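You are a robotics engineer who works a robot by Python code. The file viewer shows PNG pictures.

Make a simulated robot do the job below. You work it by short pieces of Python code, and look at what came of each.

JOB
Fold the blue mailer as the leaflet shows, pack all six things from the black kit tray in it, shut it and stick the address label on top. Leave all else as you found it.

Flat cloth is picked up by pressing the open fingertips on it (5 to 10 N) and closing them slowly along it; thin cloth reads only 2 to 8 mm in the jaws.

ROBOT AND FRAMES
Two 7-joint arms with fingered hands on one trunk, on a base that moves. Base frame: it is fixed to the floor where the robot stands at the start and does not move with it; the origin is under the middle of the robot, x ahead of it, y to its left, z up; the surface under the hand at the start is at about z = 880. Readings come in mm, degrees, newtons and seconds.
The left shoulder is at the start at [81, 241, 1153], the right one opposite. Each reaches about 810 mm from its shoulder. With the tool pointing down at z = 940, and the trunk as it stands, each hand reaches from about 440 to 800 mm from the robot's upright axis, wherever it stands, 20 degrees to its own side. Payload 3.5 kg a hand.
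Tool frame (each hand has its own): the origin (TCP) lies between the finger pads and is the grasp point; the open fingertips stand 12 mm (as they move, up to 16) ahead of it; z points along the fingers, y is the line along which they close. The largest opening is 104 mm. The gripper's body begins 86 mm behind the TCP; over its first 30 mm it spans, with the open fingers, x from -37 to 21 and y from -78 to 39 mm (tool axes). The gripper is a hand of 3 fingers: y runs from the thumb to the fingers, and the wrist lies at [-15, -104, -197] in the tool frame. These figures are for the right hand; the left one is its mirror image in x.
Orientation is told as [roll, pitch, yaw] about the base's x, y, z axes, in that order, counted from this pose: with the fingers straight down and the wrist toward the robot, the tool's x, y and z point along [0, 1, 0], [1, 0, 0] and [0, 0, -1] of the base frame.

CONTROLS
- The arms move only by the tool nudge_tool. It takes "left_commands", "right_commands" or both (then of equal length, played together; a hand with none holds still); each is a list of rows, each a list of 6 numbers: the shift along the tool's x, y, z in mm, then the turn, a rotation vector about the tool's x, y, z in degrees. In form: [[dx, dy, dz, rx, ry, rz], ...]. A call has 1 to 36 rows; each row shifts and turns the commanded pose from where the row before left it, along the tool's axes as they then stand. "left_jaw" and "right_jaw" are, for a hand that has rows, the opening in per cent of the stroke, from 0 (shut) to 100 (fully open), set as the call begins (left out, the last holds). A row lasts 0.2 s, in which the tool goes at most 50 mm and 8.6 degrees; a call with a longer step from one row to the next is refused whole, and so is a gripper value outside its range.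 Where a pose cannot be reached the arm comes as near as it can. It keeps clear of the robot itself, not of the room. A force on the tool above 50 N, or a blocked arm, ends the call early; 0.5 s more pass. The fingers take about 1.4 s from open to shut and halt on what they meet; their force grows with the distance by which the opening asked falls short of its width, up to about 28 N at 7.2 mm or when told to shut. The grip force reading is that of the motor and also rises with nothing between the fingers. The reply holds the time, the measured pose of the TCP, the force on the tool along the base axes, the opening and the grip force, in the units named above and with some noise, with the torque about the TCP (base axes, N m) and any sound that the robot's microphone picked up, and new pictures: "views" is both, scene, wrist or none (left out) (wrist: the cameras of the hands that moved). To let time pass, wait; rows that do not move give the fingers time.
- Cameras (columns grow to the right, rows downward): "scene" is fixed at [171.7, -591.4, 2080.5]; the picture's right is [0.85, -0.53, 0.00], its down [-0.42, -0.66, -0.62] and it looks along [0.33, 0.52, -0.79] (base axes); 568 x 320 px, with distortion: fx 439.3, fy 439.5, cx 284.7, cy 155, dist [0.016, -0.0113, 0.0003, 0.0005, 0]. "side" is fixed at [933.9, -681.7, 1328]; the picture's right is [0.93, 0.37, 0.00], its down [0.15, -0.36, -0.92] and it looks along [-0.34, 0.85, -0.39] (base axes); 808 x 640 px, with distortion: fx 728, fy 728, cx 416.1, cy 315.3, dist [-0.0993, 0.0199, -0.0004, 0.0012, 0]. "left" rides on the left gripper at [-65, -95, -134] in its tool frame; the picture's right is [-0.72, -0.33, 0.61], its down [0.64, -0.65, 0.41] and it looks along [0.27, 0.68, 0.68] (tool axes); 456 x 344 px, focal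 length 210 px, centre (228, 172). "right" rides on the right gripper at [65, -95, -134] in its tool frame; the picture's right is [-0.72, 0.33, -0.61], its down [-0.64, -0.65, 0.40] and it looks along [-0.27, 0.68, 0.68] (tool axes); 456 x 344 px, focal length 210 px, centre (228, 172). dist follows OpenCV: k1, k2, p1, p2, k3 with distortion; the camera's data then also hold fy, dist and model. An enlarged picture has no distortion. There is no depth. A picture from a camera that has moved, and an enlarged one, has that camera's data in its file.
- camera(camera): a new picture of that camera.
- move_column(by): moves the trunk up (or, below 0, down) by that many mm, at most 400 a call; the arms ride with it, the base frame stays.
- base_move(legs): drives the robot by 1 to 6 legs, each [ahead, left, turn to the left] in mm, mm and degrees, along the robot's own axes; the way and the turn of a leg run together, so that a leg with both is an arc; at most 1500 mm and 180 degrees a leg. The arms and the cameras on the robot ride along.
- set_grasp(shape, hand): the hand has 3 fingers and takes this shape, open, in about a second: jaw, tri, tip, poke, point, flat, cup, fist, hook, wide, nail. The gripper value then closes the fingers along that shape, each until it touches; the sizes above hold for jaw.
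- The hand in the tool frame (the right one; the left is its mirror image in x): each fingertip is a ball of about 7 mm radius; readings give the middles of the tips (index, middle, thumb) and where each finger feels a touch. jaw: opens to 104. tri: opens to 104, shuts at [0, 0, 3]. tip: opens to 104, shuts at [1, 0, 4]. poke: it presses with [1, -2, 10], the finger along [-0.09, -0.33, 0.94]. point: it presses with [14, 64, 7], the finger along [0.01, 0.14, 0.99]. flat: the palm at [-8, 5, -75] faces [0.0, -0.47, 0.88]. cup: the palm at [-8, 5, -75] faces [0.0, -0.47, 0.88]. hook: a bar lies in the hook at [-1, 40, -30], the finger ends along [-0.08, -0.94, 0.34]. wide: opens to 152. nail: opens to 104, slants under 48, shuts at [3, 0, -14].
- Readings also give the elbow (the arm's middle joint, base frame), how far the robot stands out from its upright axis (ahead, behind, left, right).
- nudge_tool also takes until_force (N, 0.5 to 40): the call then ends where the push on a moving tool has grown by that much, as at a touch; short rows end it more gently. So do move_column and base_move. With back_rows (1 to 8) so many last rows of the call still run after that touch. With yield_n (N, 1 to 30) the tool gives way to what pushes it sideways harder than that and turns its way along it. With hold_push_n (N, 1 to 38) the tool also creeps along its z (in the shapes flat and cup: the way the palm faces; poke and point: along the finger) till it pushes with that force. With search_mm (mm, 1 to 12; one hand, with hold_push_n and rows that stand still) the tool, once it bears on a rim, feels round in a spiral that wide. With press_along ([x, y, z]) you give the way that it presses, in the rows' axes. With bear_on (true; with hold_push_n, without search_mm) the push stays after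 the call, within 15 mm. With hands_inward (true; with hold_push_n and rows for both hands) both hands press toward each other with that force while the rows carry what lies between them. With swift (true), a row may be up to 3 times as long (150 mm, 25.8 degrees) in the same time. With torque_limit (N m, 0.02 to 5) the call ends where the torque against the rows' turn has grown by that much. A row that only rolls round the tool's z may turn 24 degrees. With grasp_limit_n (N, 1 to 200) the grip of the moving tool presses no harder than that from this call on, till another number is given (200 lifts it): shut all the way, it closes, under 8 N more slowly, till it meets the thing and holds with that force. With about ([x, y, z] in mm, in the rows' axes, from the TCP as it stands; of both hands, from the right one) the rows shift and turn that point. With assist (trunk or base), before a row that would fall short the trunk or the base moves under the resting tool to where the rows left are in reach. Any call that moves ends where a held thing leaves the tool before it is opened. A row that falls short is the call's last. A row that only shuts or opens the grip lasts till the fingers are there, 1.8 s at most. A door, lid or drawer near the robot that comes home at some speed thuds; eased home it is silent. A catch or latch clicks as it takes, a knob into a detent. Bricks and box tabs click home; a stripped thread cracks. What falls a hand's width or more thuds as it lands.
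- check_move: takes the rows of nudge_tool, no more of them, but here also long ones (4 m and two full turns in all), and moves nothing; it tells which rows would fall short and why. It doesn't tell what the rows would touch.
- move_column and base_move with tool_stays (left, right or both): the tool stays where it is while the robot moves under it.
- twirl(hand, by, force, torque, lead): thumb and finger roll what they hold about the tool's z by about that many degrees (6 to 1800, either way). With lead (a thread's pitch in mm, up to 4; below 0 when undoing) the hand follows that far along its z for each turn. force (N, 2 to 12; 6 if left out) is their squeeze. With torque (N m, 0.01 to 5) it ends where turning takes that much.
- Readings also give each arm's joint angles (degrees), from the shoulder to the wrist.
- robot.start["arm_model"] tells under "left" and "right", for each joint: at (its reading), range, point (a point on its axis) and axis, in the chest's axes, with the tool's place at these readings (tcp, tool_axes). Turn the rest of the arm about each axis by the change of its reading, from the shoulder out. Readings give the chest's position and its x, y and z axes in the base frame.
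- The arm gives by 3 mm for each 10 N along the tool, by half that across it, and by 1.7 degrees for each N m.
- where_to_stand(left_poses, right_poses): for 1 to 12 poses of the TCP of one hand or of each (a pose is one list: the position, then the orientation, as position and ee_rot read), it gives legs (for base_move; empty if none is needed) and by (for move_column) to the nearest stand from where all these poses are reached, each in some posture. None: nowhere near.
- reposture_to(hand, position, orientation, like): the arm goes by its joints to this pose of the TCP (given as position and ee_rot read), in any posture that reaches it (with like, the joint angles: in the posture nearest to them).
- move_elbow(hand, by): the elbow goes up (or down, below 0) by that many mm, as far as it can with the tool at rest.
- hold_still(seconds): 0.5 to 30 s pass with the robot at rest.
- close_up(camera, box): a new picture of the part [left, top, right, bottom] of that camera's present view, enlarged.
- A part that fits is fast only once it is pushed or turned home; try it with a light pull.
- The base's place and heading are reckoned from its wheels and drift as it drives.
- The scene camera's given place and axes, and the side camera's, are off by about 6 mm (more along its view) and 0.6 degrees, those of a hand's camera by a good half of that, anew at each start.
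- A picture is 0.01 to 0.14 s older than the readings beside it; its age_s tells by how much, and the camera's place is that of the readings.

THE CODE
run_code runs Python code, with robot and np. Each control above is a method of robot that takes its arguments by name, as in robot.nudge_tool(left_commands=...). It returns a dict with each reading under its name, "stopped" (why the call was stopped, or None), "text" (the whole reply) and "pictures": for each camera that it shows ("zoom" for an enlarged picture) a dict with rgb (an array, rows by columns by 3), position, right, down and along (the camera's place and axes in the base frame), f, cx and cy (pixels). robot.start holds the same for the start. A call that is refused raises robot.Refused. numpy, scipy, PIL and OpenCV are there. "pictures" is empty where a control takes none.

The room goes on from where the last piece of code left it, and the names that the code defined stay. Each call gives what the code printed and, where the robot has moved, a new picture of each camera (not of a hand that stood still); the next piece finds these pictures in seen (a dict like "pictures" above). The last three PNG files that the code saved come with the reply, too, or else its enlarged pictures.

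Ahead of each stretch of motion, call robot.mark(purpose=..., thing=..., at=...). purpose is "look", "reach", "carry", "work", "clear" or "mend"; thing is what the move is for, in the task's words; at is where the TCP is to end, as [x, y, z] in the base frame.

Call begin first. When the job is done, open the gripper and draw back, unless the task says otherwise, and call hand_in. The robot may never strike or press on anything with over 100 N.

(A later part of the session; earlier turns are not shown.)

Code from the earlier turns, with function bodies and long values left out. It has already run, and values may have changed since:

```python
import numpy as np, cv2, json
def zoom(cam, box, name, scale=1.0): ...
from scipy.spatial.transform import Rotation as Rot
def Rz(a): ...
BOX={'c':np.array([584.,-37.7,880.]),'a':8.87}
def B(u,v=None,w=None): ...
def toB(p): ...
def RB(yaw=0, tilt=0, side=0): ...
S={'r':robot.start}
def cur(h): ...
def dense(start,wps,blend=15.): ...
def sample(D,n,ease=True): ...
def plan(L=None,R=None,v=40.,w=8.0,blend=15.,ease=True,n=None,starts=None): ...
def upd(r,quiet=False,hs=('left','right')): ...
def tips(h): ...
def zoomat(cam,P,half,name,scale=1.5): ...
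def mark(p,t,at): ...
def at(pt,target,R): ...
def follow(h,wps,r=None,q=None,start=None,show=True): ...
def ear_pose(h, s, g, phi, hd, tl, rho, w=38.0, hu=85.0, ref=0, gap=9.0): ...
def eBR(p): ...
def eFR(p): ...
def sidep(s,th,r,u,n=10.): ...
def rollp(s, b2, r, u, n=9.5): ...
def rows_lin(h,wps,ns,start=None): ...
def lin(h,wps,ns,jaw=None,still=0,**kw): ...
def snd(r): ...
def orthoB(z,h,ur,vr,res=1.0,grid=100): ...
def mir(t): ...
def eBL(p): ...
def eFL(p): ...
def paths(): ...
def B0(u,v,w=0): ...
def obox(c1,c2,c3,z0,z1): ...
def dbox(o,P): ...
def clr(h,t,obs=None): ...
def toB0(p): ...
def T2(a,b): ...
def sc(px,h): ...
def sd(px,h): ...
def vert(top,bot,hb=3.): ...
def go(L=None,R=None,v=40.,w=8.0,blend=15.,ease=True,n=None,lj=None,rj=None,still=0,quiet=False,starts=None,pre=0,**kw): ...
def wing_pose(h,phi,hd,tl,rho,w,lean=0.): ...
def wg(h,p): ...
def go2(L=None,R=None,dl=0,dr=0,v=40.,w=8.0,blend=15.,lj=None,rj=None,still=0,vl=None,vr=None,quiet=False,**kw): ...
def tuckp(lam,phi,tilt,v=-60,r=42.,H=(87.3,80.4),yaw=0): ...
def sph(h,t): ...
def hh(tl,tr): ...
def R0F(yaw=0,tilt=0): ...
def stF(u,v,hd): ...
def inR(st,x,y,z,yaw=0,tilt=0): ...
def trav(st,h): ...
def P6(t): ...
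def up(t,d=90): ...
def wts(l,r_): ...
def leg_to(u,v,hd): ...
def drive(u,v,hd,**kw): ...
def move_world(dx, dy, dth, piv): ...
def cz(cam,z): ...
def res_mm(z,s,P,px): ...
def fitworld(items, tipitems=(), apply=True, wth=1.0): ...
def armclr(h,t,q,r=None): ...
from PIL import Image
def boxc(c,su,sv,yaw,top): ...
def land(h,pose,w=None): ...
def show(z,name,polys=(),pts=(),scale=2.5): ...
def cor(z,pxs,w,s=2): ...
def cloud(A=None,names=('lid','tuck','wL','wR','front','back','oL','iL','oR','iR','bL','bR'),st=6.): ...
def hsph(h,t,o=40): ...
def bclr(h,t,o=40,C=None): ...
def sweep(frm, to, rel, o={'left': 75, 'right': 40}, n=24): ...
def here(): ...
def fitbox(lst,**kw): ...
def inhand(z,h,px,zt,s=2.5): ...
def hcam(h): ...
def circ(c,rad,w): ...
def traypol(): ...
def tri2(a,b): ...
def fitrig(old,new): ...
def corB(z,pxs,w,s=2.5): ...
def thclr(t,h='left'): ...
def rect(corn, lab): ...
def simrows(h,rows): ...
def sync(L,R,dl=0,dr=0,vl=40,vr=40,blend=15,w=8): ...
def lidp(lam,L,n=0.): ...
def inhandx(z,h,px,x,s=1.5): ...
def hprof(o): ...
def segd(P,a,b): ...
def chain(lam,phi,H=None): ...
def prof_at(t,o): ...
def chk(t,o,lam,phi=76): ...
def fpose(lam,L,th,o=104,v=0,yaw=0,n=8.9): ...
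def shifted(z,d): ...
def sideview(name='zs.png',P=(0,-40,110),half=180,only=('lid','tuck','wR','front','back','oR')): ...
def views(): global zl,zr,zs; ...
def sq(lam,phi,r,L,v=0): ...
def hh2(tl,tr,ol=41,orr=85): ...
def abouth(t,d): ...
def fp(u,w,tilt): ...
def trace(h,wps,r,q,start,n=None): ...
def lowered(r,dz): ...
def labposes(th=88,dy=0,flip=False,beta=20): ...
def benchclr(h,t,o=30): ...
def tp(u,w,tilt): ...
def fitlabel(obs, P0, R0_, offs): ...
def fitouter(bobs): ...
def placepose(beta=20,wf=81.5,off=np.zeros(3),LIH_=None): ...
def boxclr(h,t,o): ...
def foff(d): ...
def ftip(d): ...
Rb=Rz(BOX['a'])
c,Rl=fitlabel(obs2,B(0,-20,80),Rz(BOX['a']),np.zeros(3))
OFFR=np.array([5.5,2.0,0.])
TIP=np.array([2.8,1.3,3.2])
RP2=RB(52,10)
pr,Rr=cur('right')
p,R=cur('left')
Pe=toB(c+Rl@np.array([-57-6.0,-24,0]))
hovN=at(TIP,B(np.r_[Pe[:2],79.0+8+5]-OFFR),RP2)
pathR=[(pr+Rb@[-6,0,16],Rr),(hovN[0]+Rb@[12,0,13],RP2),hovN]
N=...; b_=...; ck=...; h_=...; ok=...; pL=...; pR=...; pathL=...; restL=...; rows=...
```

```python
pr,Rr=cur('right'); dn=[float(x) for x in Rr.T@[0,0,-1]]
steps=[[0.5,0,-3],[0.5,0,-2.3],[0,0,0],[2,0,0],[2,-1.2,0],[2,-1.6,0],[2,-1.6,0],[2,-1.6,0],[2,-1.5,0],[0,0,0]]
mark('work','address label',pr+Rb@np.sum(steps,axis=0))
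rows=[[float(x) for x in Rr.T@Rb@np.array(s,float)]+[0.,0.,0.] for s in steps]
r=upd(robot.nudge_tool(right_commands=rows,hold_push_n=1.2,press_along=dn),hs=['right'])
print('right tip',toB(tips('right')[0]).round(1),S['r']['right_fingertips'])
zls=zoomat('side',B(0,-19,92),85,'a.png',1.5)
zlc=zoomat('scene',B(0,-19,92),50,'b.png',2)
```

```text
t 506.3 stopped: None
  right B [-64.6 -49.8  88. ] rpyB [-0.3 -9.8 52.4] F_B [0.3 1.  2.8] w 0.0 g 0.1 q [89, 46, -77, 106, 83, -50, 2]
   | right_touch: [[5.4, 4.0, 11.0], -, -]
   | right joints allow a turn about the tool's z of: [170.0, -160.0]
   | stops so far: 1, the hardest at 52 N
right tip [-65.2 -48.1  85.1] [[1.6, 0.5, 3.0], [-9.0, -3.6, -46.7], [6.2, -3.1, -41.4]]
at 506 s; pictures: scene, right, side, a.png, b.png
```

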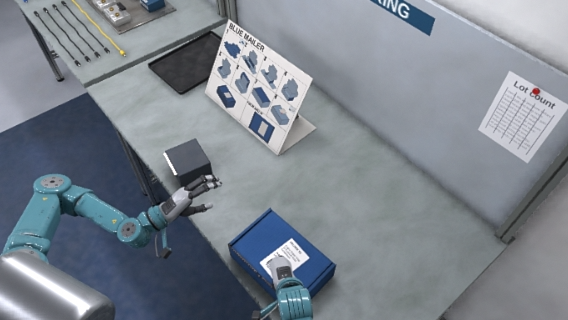

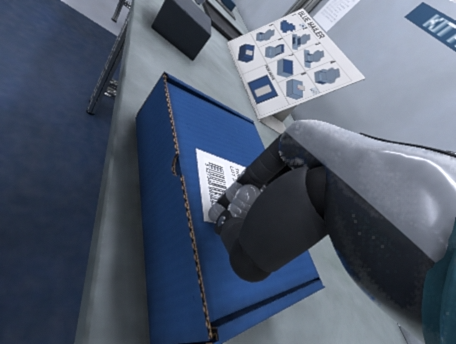

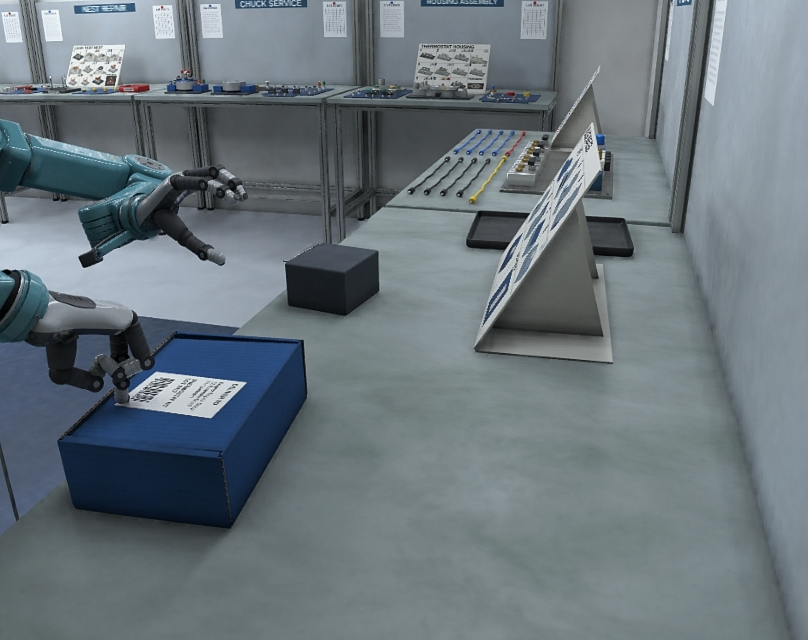

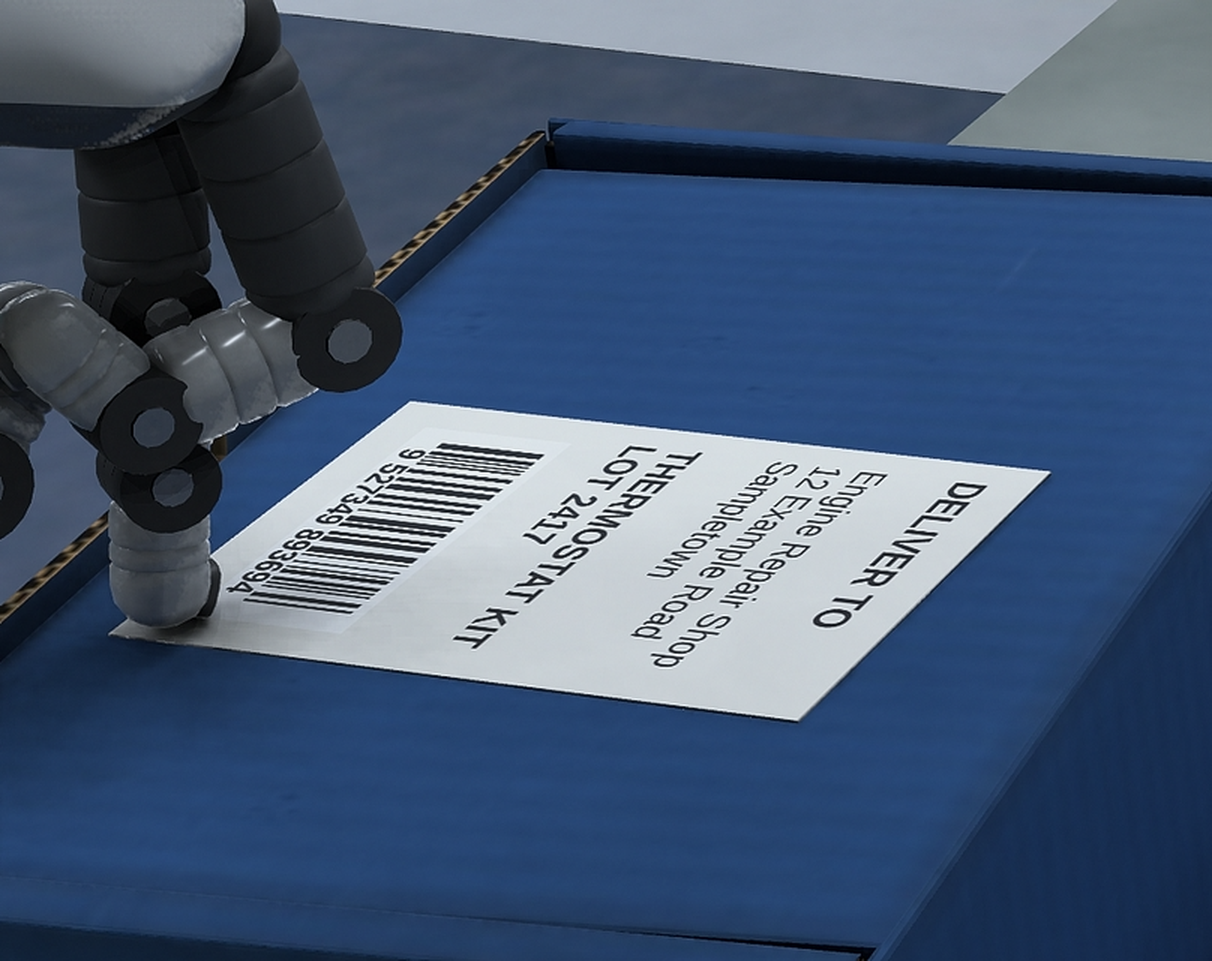

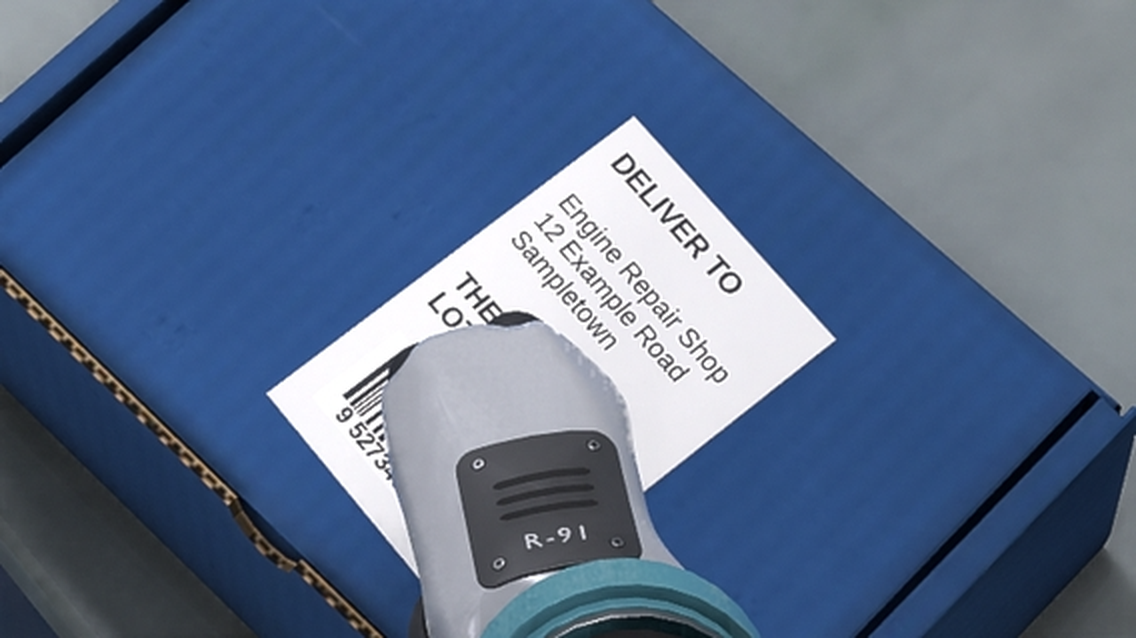

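```python
def dabpose(x,y,h,R_):
    q=toB(c+Rl@np.array([x,y,0.])); return at(TIP,B(q+[0,0,8.3+h]-OFFR),R_)
pr,Rr=cur('right')
t1=dabpose(-4,0,0.5,Rr)
mark('work','address label',t1[0]-[0,0,5])
r=go(R=[(pr+Rb@[4,2,12],Rr),up(t1,8),t1],v=20,blend=5,quiet=True)
dn=[float(x) for x in cur('right')[1].T@[0,0,-1]]
r=upd(robot.nudge_tool(right_commands=[[0.]*6]*7,hold_push_n=8,press_along=dn),hs=['right'])
print('right tip',toB(tips('right')[0]).round(1),S['r']['right_fingertips'])
zls=zoomat('side',B(0,-19,75),130,'a.png',1.5)
zlc=zoomat('scene',B(0,-5,80),80,'b.png',2)
```

```text
t 509.4 stopped: None
  right B [-13.7 -24.2  88.9] rpyB [ -0.3 -10.   52.3] F_B [-0.3 -0.9  7.4] w 0.0 g 0.1 q [90, 36, -76, 91, 84, -51, -4]
   | left_mean force: [0.05, 0.11, -0.1]
   | right_mean force: [0.58, -0.61, 7.29]
   | right_touch: [[5.4, 2.9, 11.5], -, -]
   | right joints allow a turn about the tool's z of: [170.0, -80.0]
   | stops so far: 1, the hardest at 52 N
right tip [-15.  -22.6  85.8] [[2.0, -0.1, 3.1], [-9.0, -3.6, -46.7], [6.2, -3.1, -41.4]]
at 509 s; pictures: scene, right, side, a.png, b.png
```

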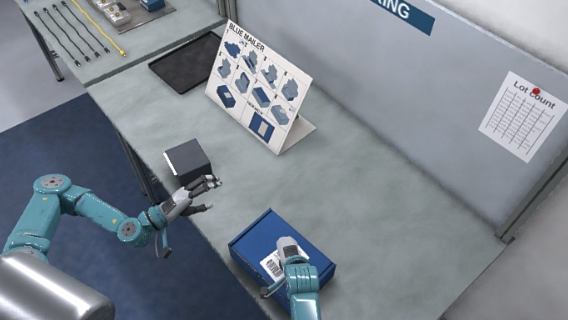

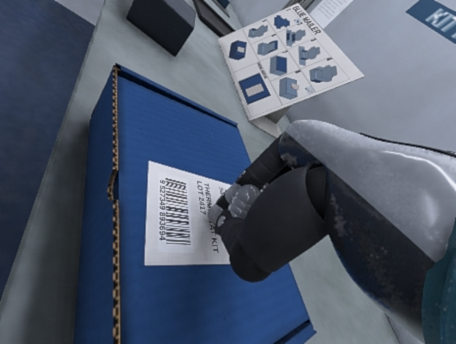

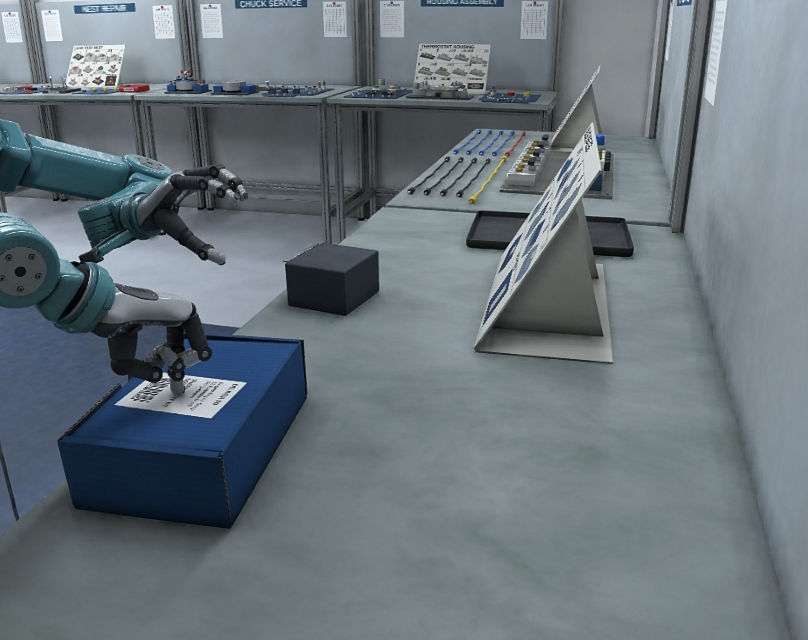

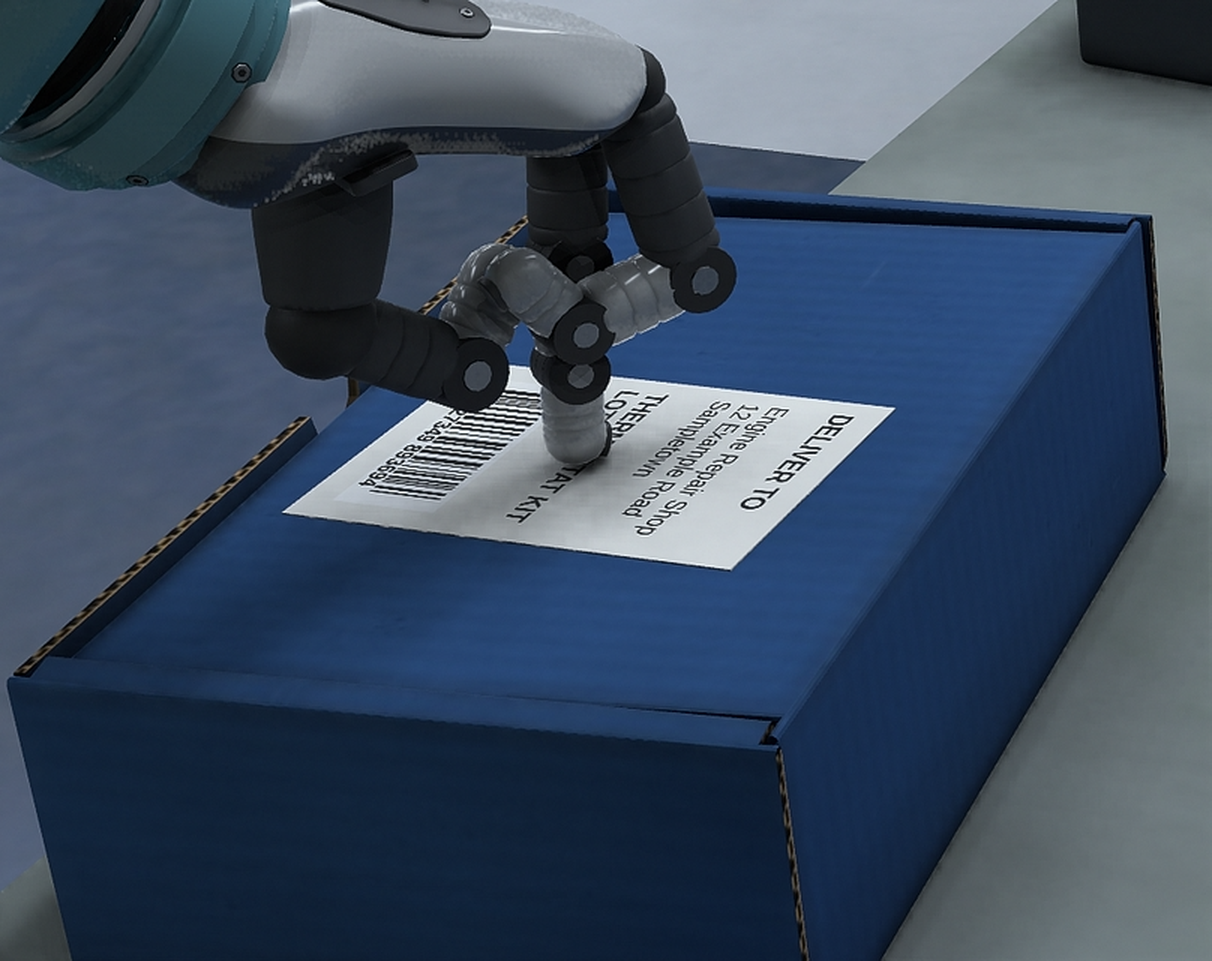

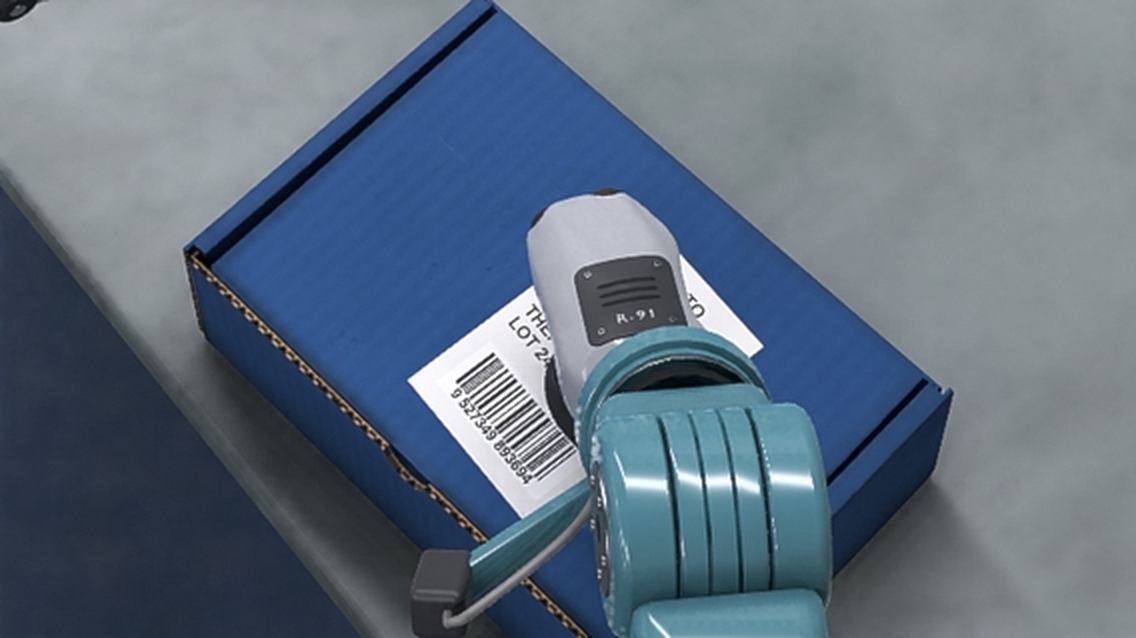

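```python
r=upd(robot.nudge_tool(right_commands=[[0.]*6]*4,hold_push_n=12,press_along=dn),hs=['right'])
pr,Rr=cur('right')
restR=(B(-65,-235,215),RB(15,5))
pathR=[(pr+Rb@[0,0,35],Rr),restR]
rows=plan(None,pathR,v=34,w=7,blend=10)
ck=robot.check_move(right_commands=rows['right']); print(ck['text'].split('\n')[0])
if 'fall short' not in ck['text']:
    mark('clear','blue mailer',restR[0])
    r=go(R=pathR,v=34,w=7,blend=10)
    upd(robot.set_grasp(shape='jaw',hand='right'))
zs=zoomat('side',B(0,0,50),150,'a.png',1.5)
zc=zoomat('scene',B(0,0,60),85,'b.png',2)
zr=hcam('right'); show(zr,'c.png',scale=2.5)
```

```text
t 510.6 stopped: None
  right B [-13.7 -24.1  89.1] rpyB [ -0.4 -10.4  52.3] F_B [-1.3 -1.9 13.1] w 0.0 g 0.1 q [90, 36, -76, 91, 84, -51, -4]
   | left_mean force: [0.25, -0.22, -0.1]
   | right_mean force: [0.02, -1.39, 10.72]
   | right_touch: [[5.1, 3.0, 11.6], -, -]
   | right joints allow a turn about the tool's z of: [170.0, -80.0]
   | stops so far: 1, the hardest at 52 N
every row is in reach
t 513.1 stopped: None
  right B [ -63.6 -233.2  208.1] rpyB [-0.4 -4.2 15. ] F_B [-0.8 -0.4  0.3] w 0.0 g 0.0 q [104, 62, -70, 105, 81, -74, 24]
   | right joints allow a turn about the tool's z of: [160.0, -100.0]
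   | stops so far: 1, the hardest at 52 N
t 514.0 stopped: None
  left B [-42.3 215.9 190. ] rpyB [ -0.2 -67.9 -14.3] F_B [-0.2 -0.1 -0.5] w 74.4 g 0.1 q [60, 59, -70, 137, -39, -63, 93]
  right B [ -63.7 -232.9  207.9] rpyB [-0.3 -4.2 15.1] F_B [-0.1 -0.3 -0.1] w 95.0 g 0.0 q [104, 62, -70, 105, 81, -74, 24]
   | stops so far: 1, the hardest at 52 N
at 515 s; pictures: scene, right, side, a.png, b.png, c.png
```

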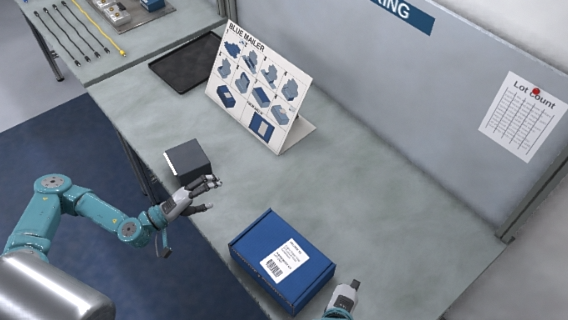

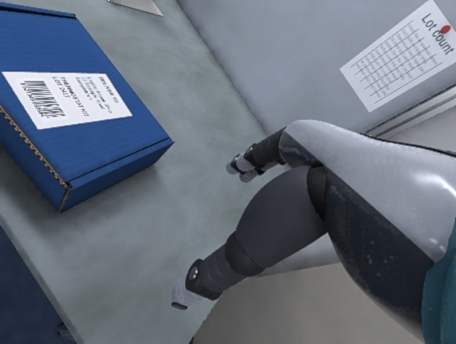

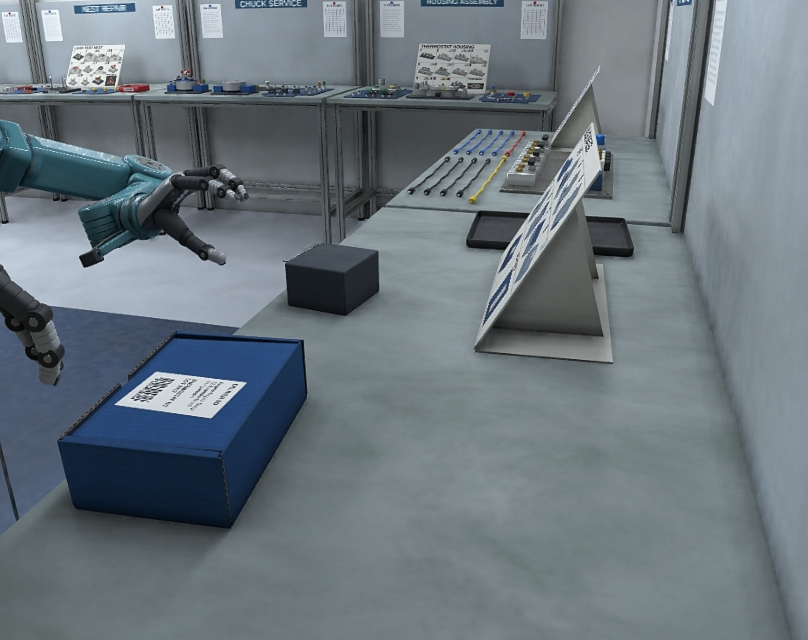

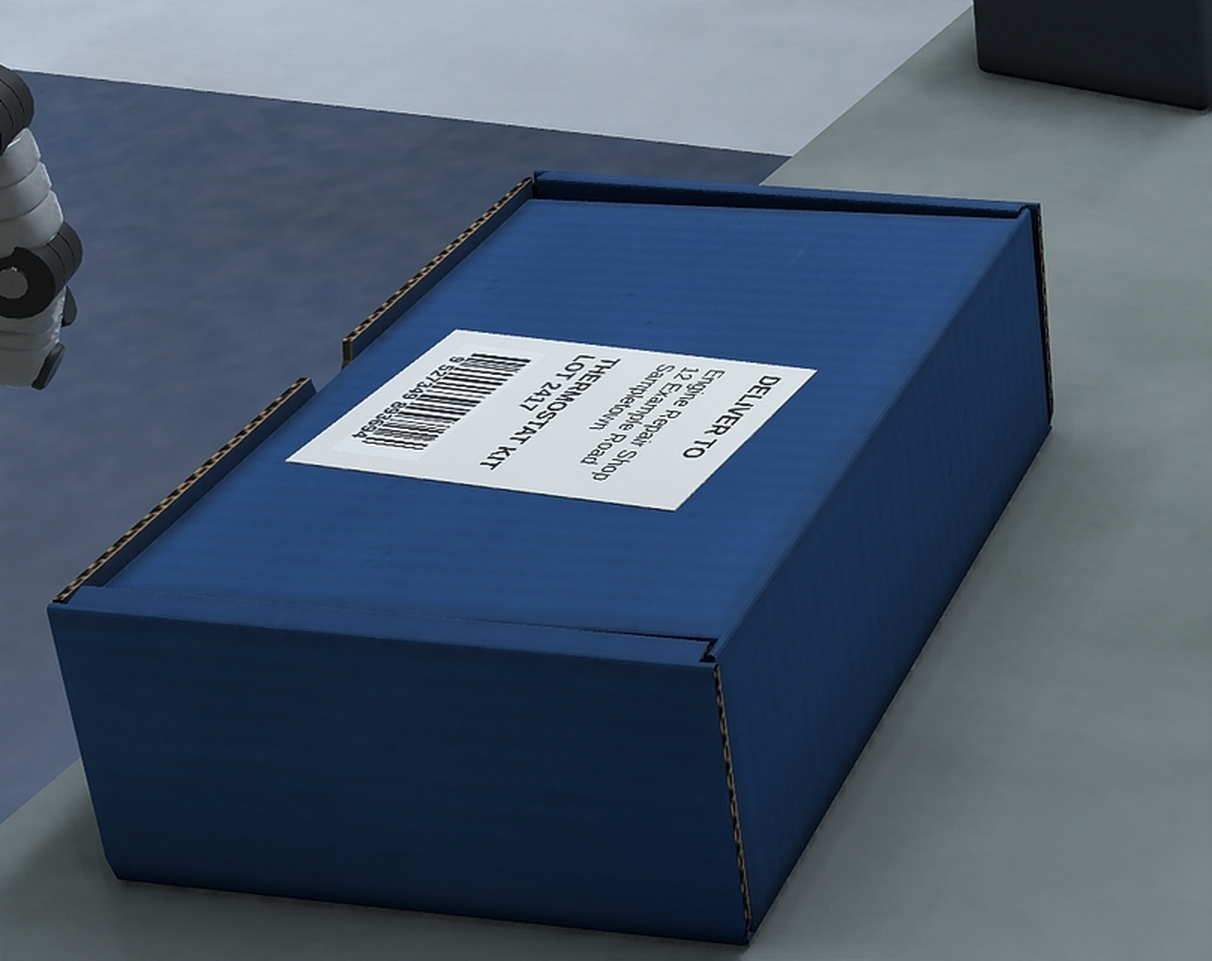

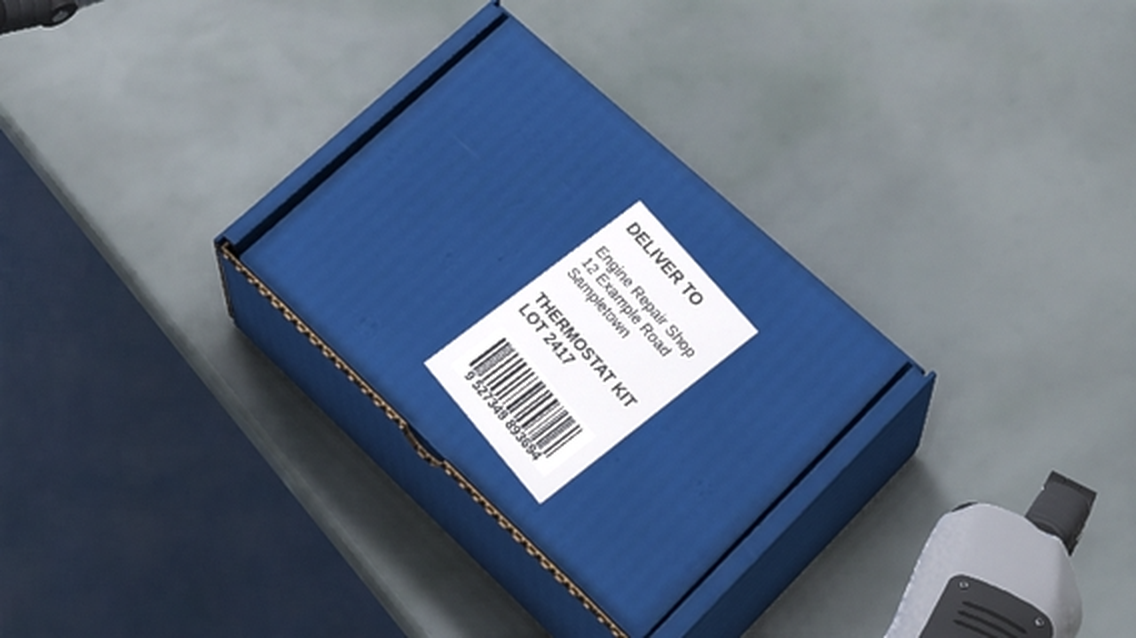

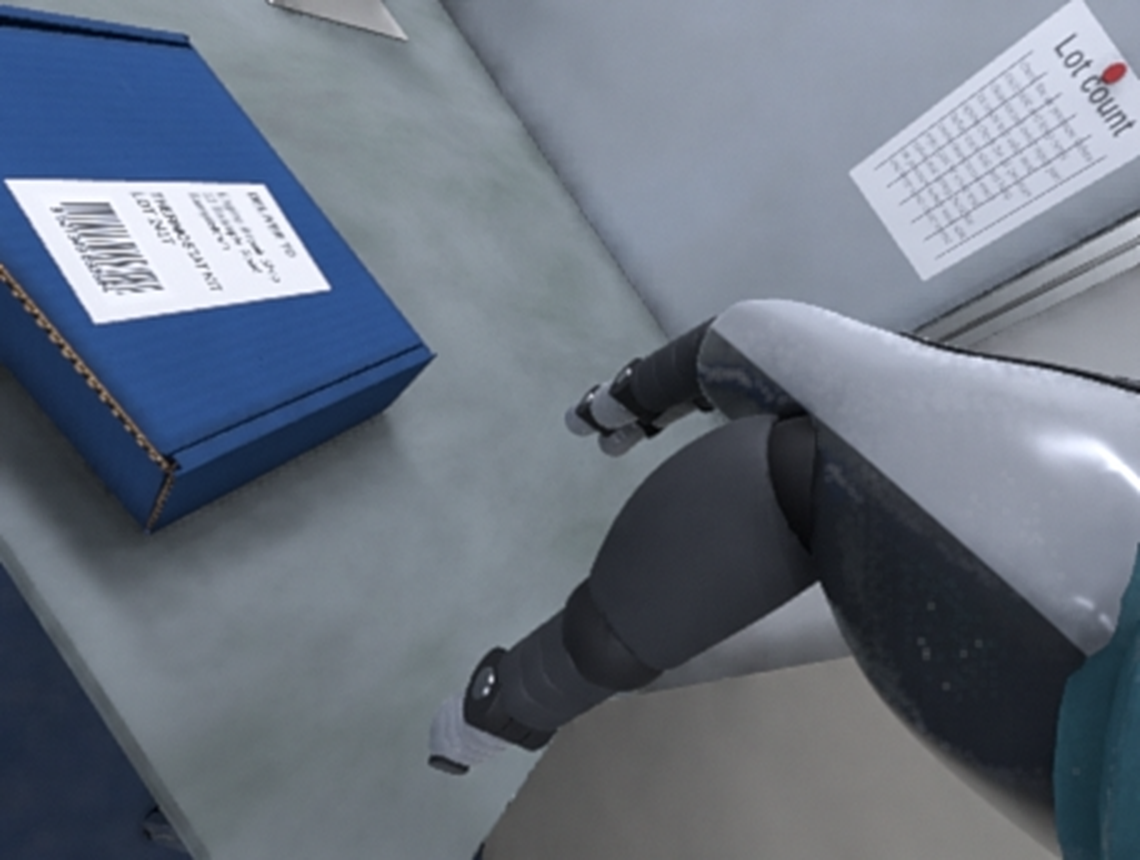

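```python
a0=robot.start['pictures']['scene']['rgb']; a1=robot.camera(camera='scene')['pictures']['scene']['rgb']
Image.fromarray(np.vstack([a0,a1])).resize((1136,1280),Image.LANCZOS).save('a.png')
b0=robot.start['pictures']['side']['rgb']; b1=robot.camera(camera='side')['pictures']['side']['rgb']
Image.fromarray(np.hstack([b0,b1])).save('b.png')
obs2=[(zs,1.5,'NR',(286,460),1),(zs,1.5,'FR',(675,510),1),(zs,1.5,'FL',(817,370),1),(zs,1.5,'NL',(456,330),1),
      (zc,2,'FL',(639,201),1),(zc,2,'NR',(540,502),1),(zc,2,'NL',(425,363),1),(zc,2,'FR',(758,330),1)]
c,Rl=fitlabel(obs2,c,Rl,np.zeros(3))
print('label centre',toB(c).round(1),'rpy',Rot.from_matrix(Rz(-BOX['a'])@Rl).as_euler('xyz',degrees=True).round(1))
print('box corners F0',toB0(B(np.array([[-83,-127,0],[-83,127,0]]))).round(0))
zt=zoom('scene',[140,20,260,105],'c.png',2)
```

```text
res [-0.3  0.2 -0.  -0.1  0.1  0.1 -0.3  0.2  0.1 -0.2  0.2 -0.1 -0.1 -0.4 -0.3  0.1]
label centre [ -6.7 -18.8  78.7] rpy [ 0.  -1.7 -6.7]
box corners F0 [[ -91. -127.   -0.]
 [ -95.  127.   -0.]]
at 515 s; pictures: a.png, b.png, c.png
```

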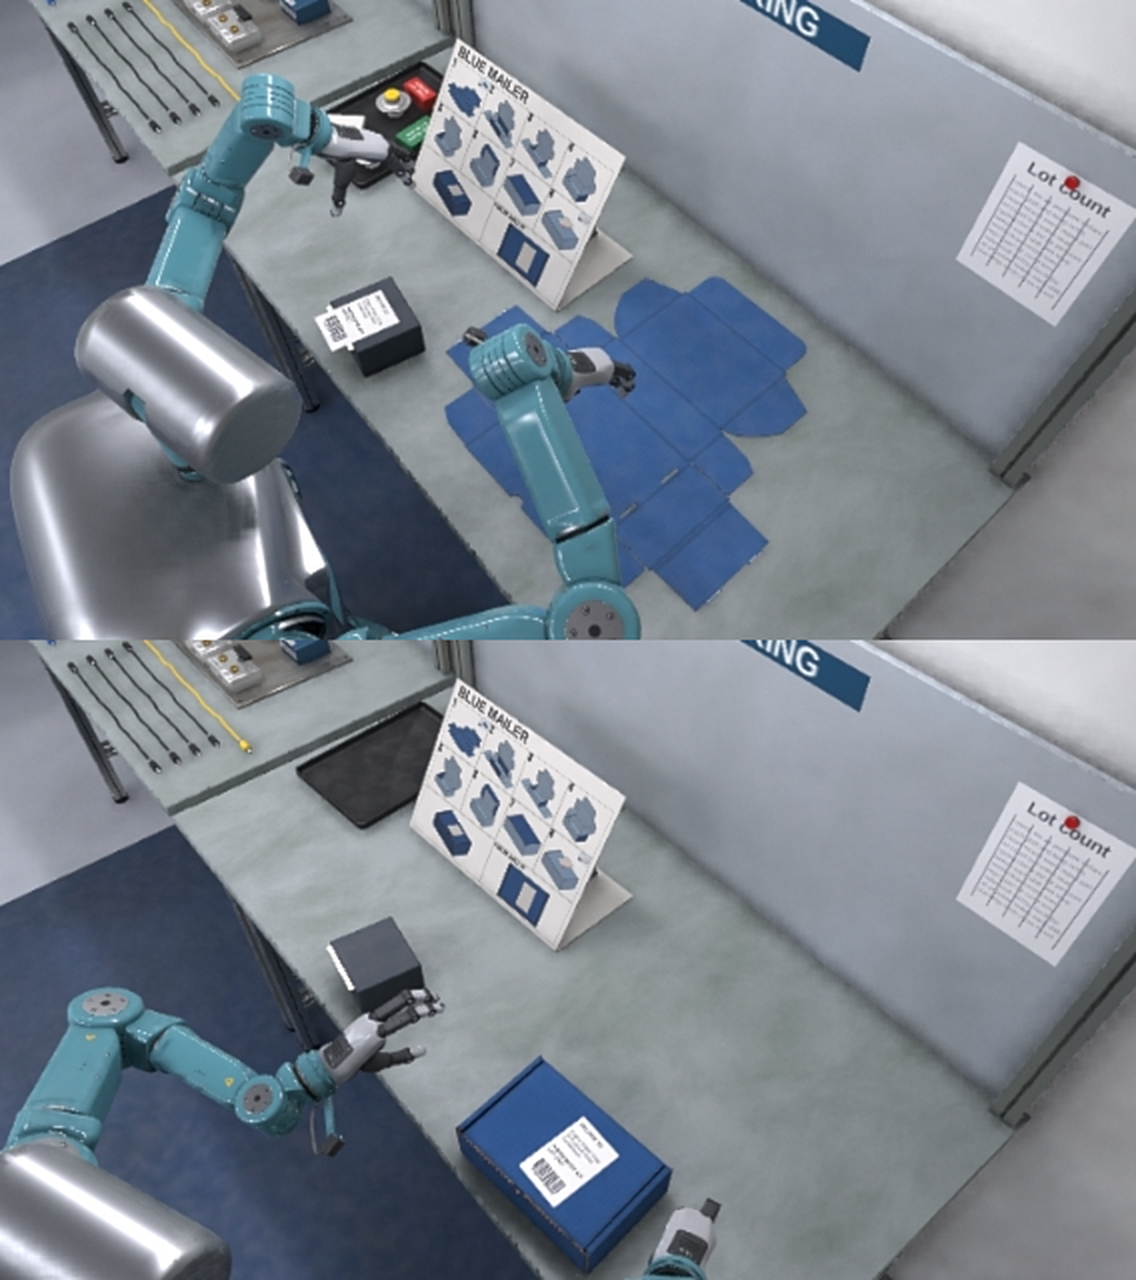

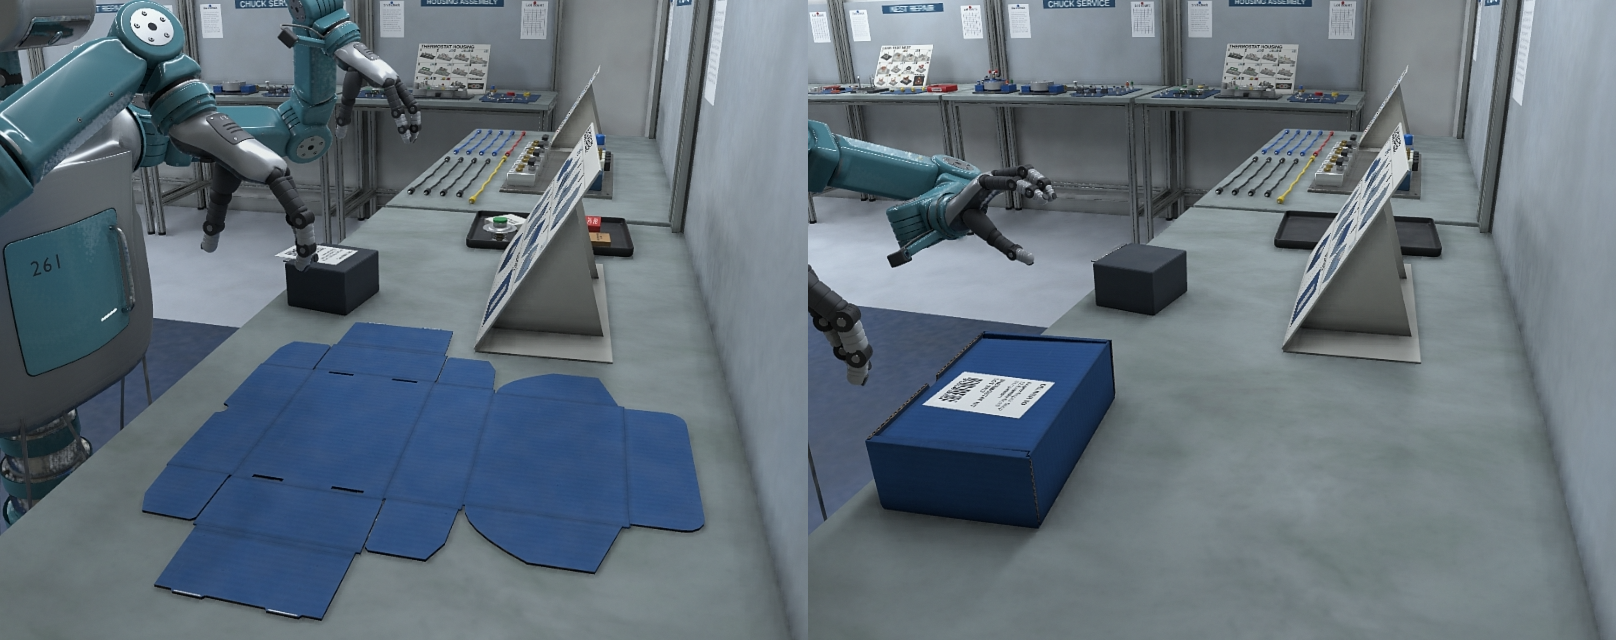

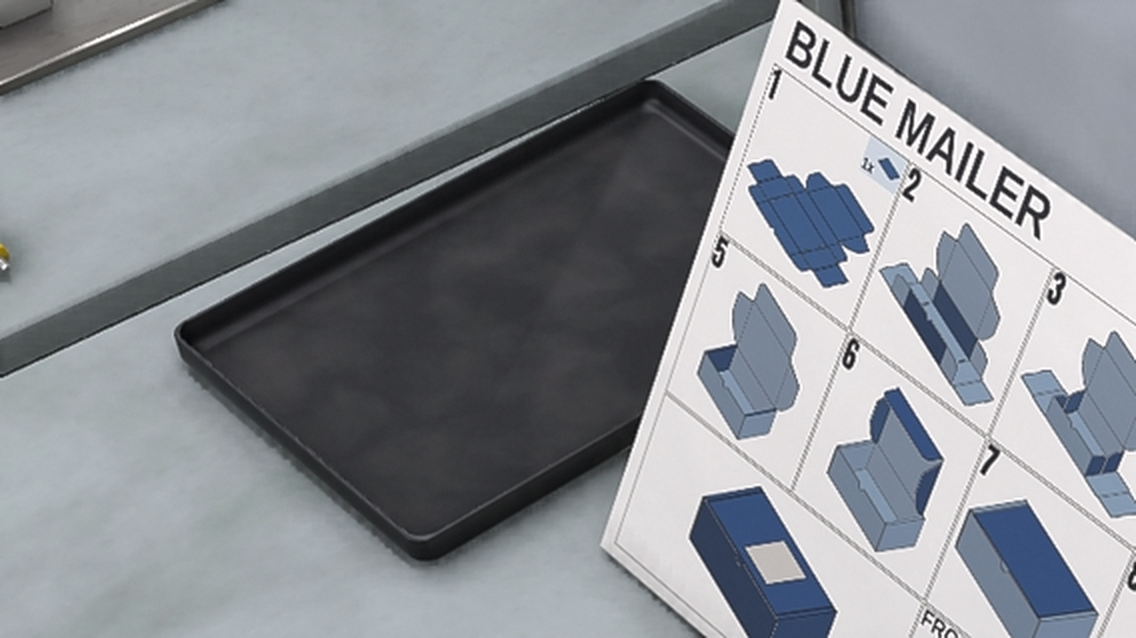

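Request:
hand_in()

```text
Handed in.
```

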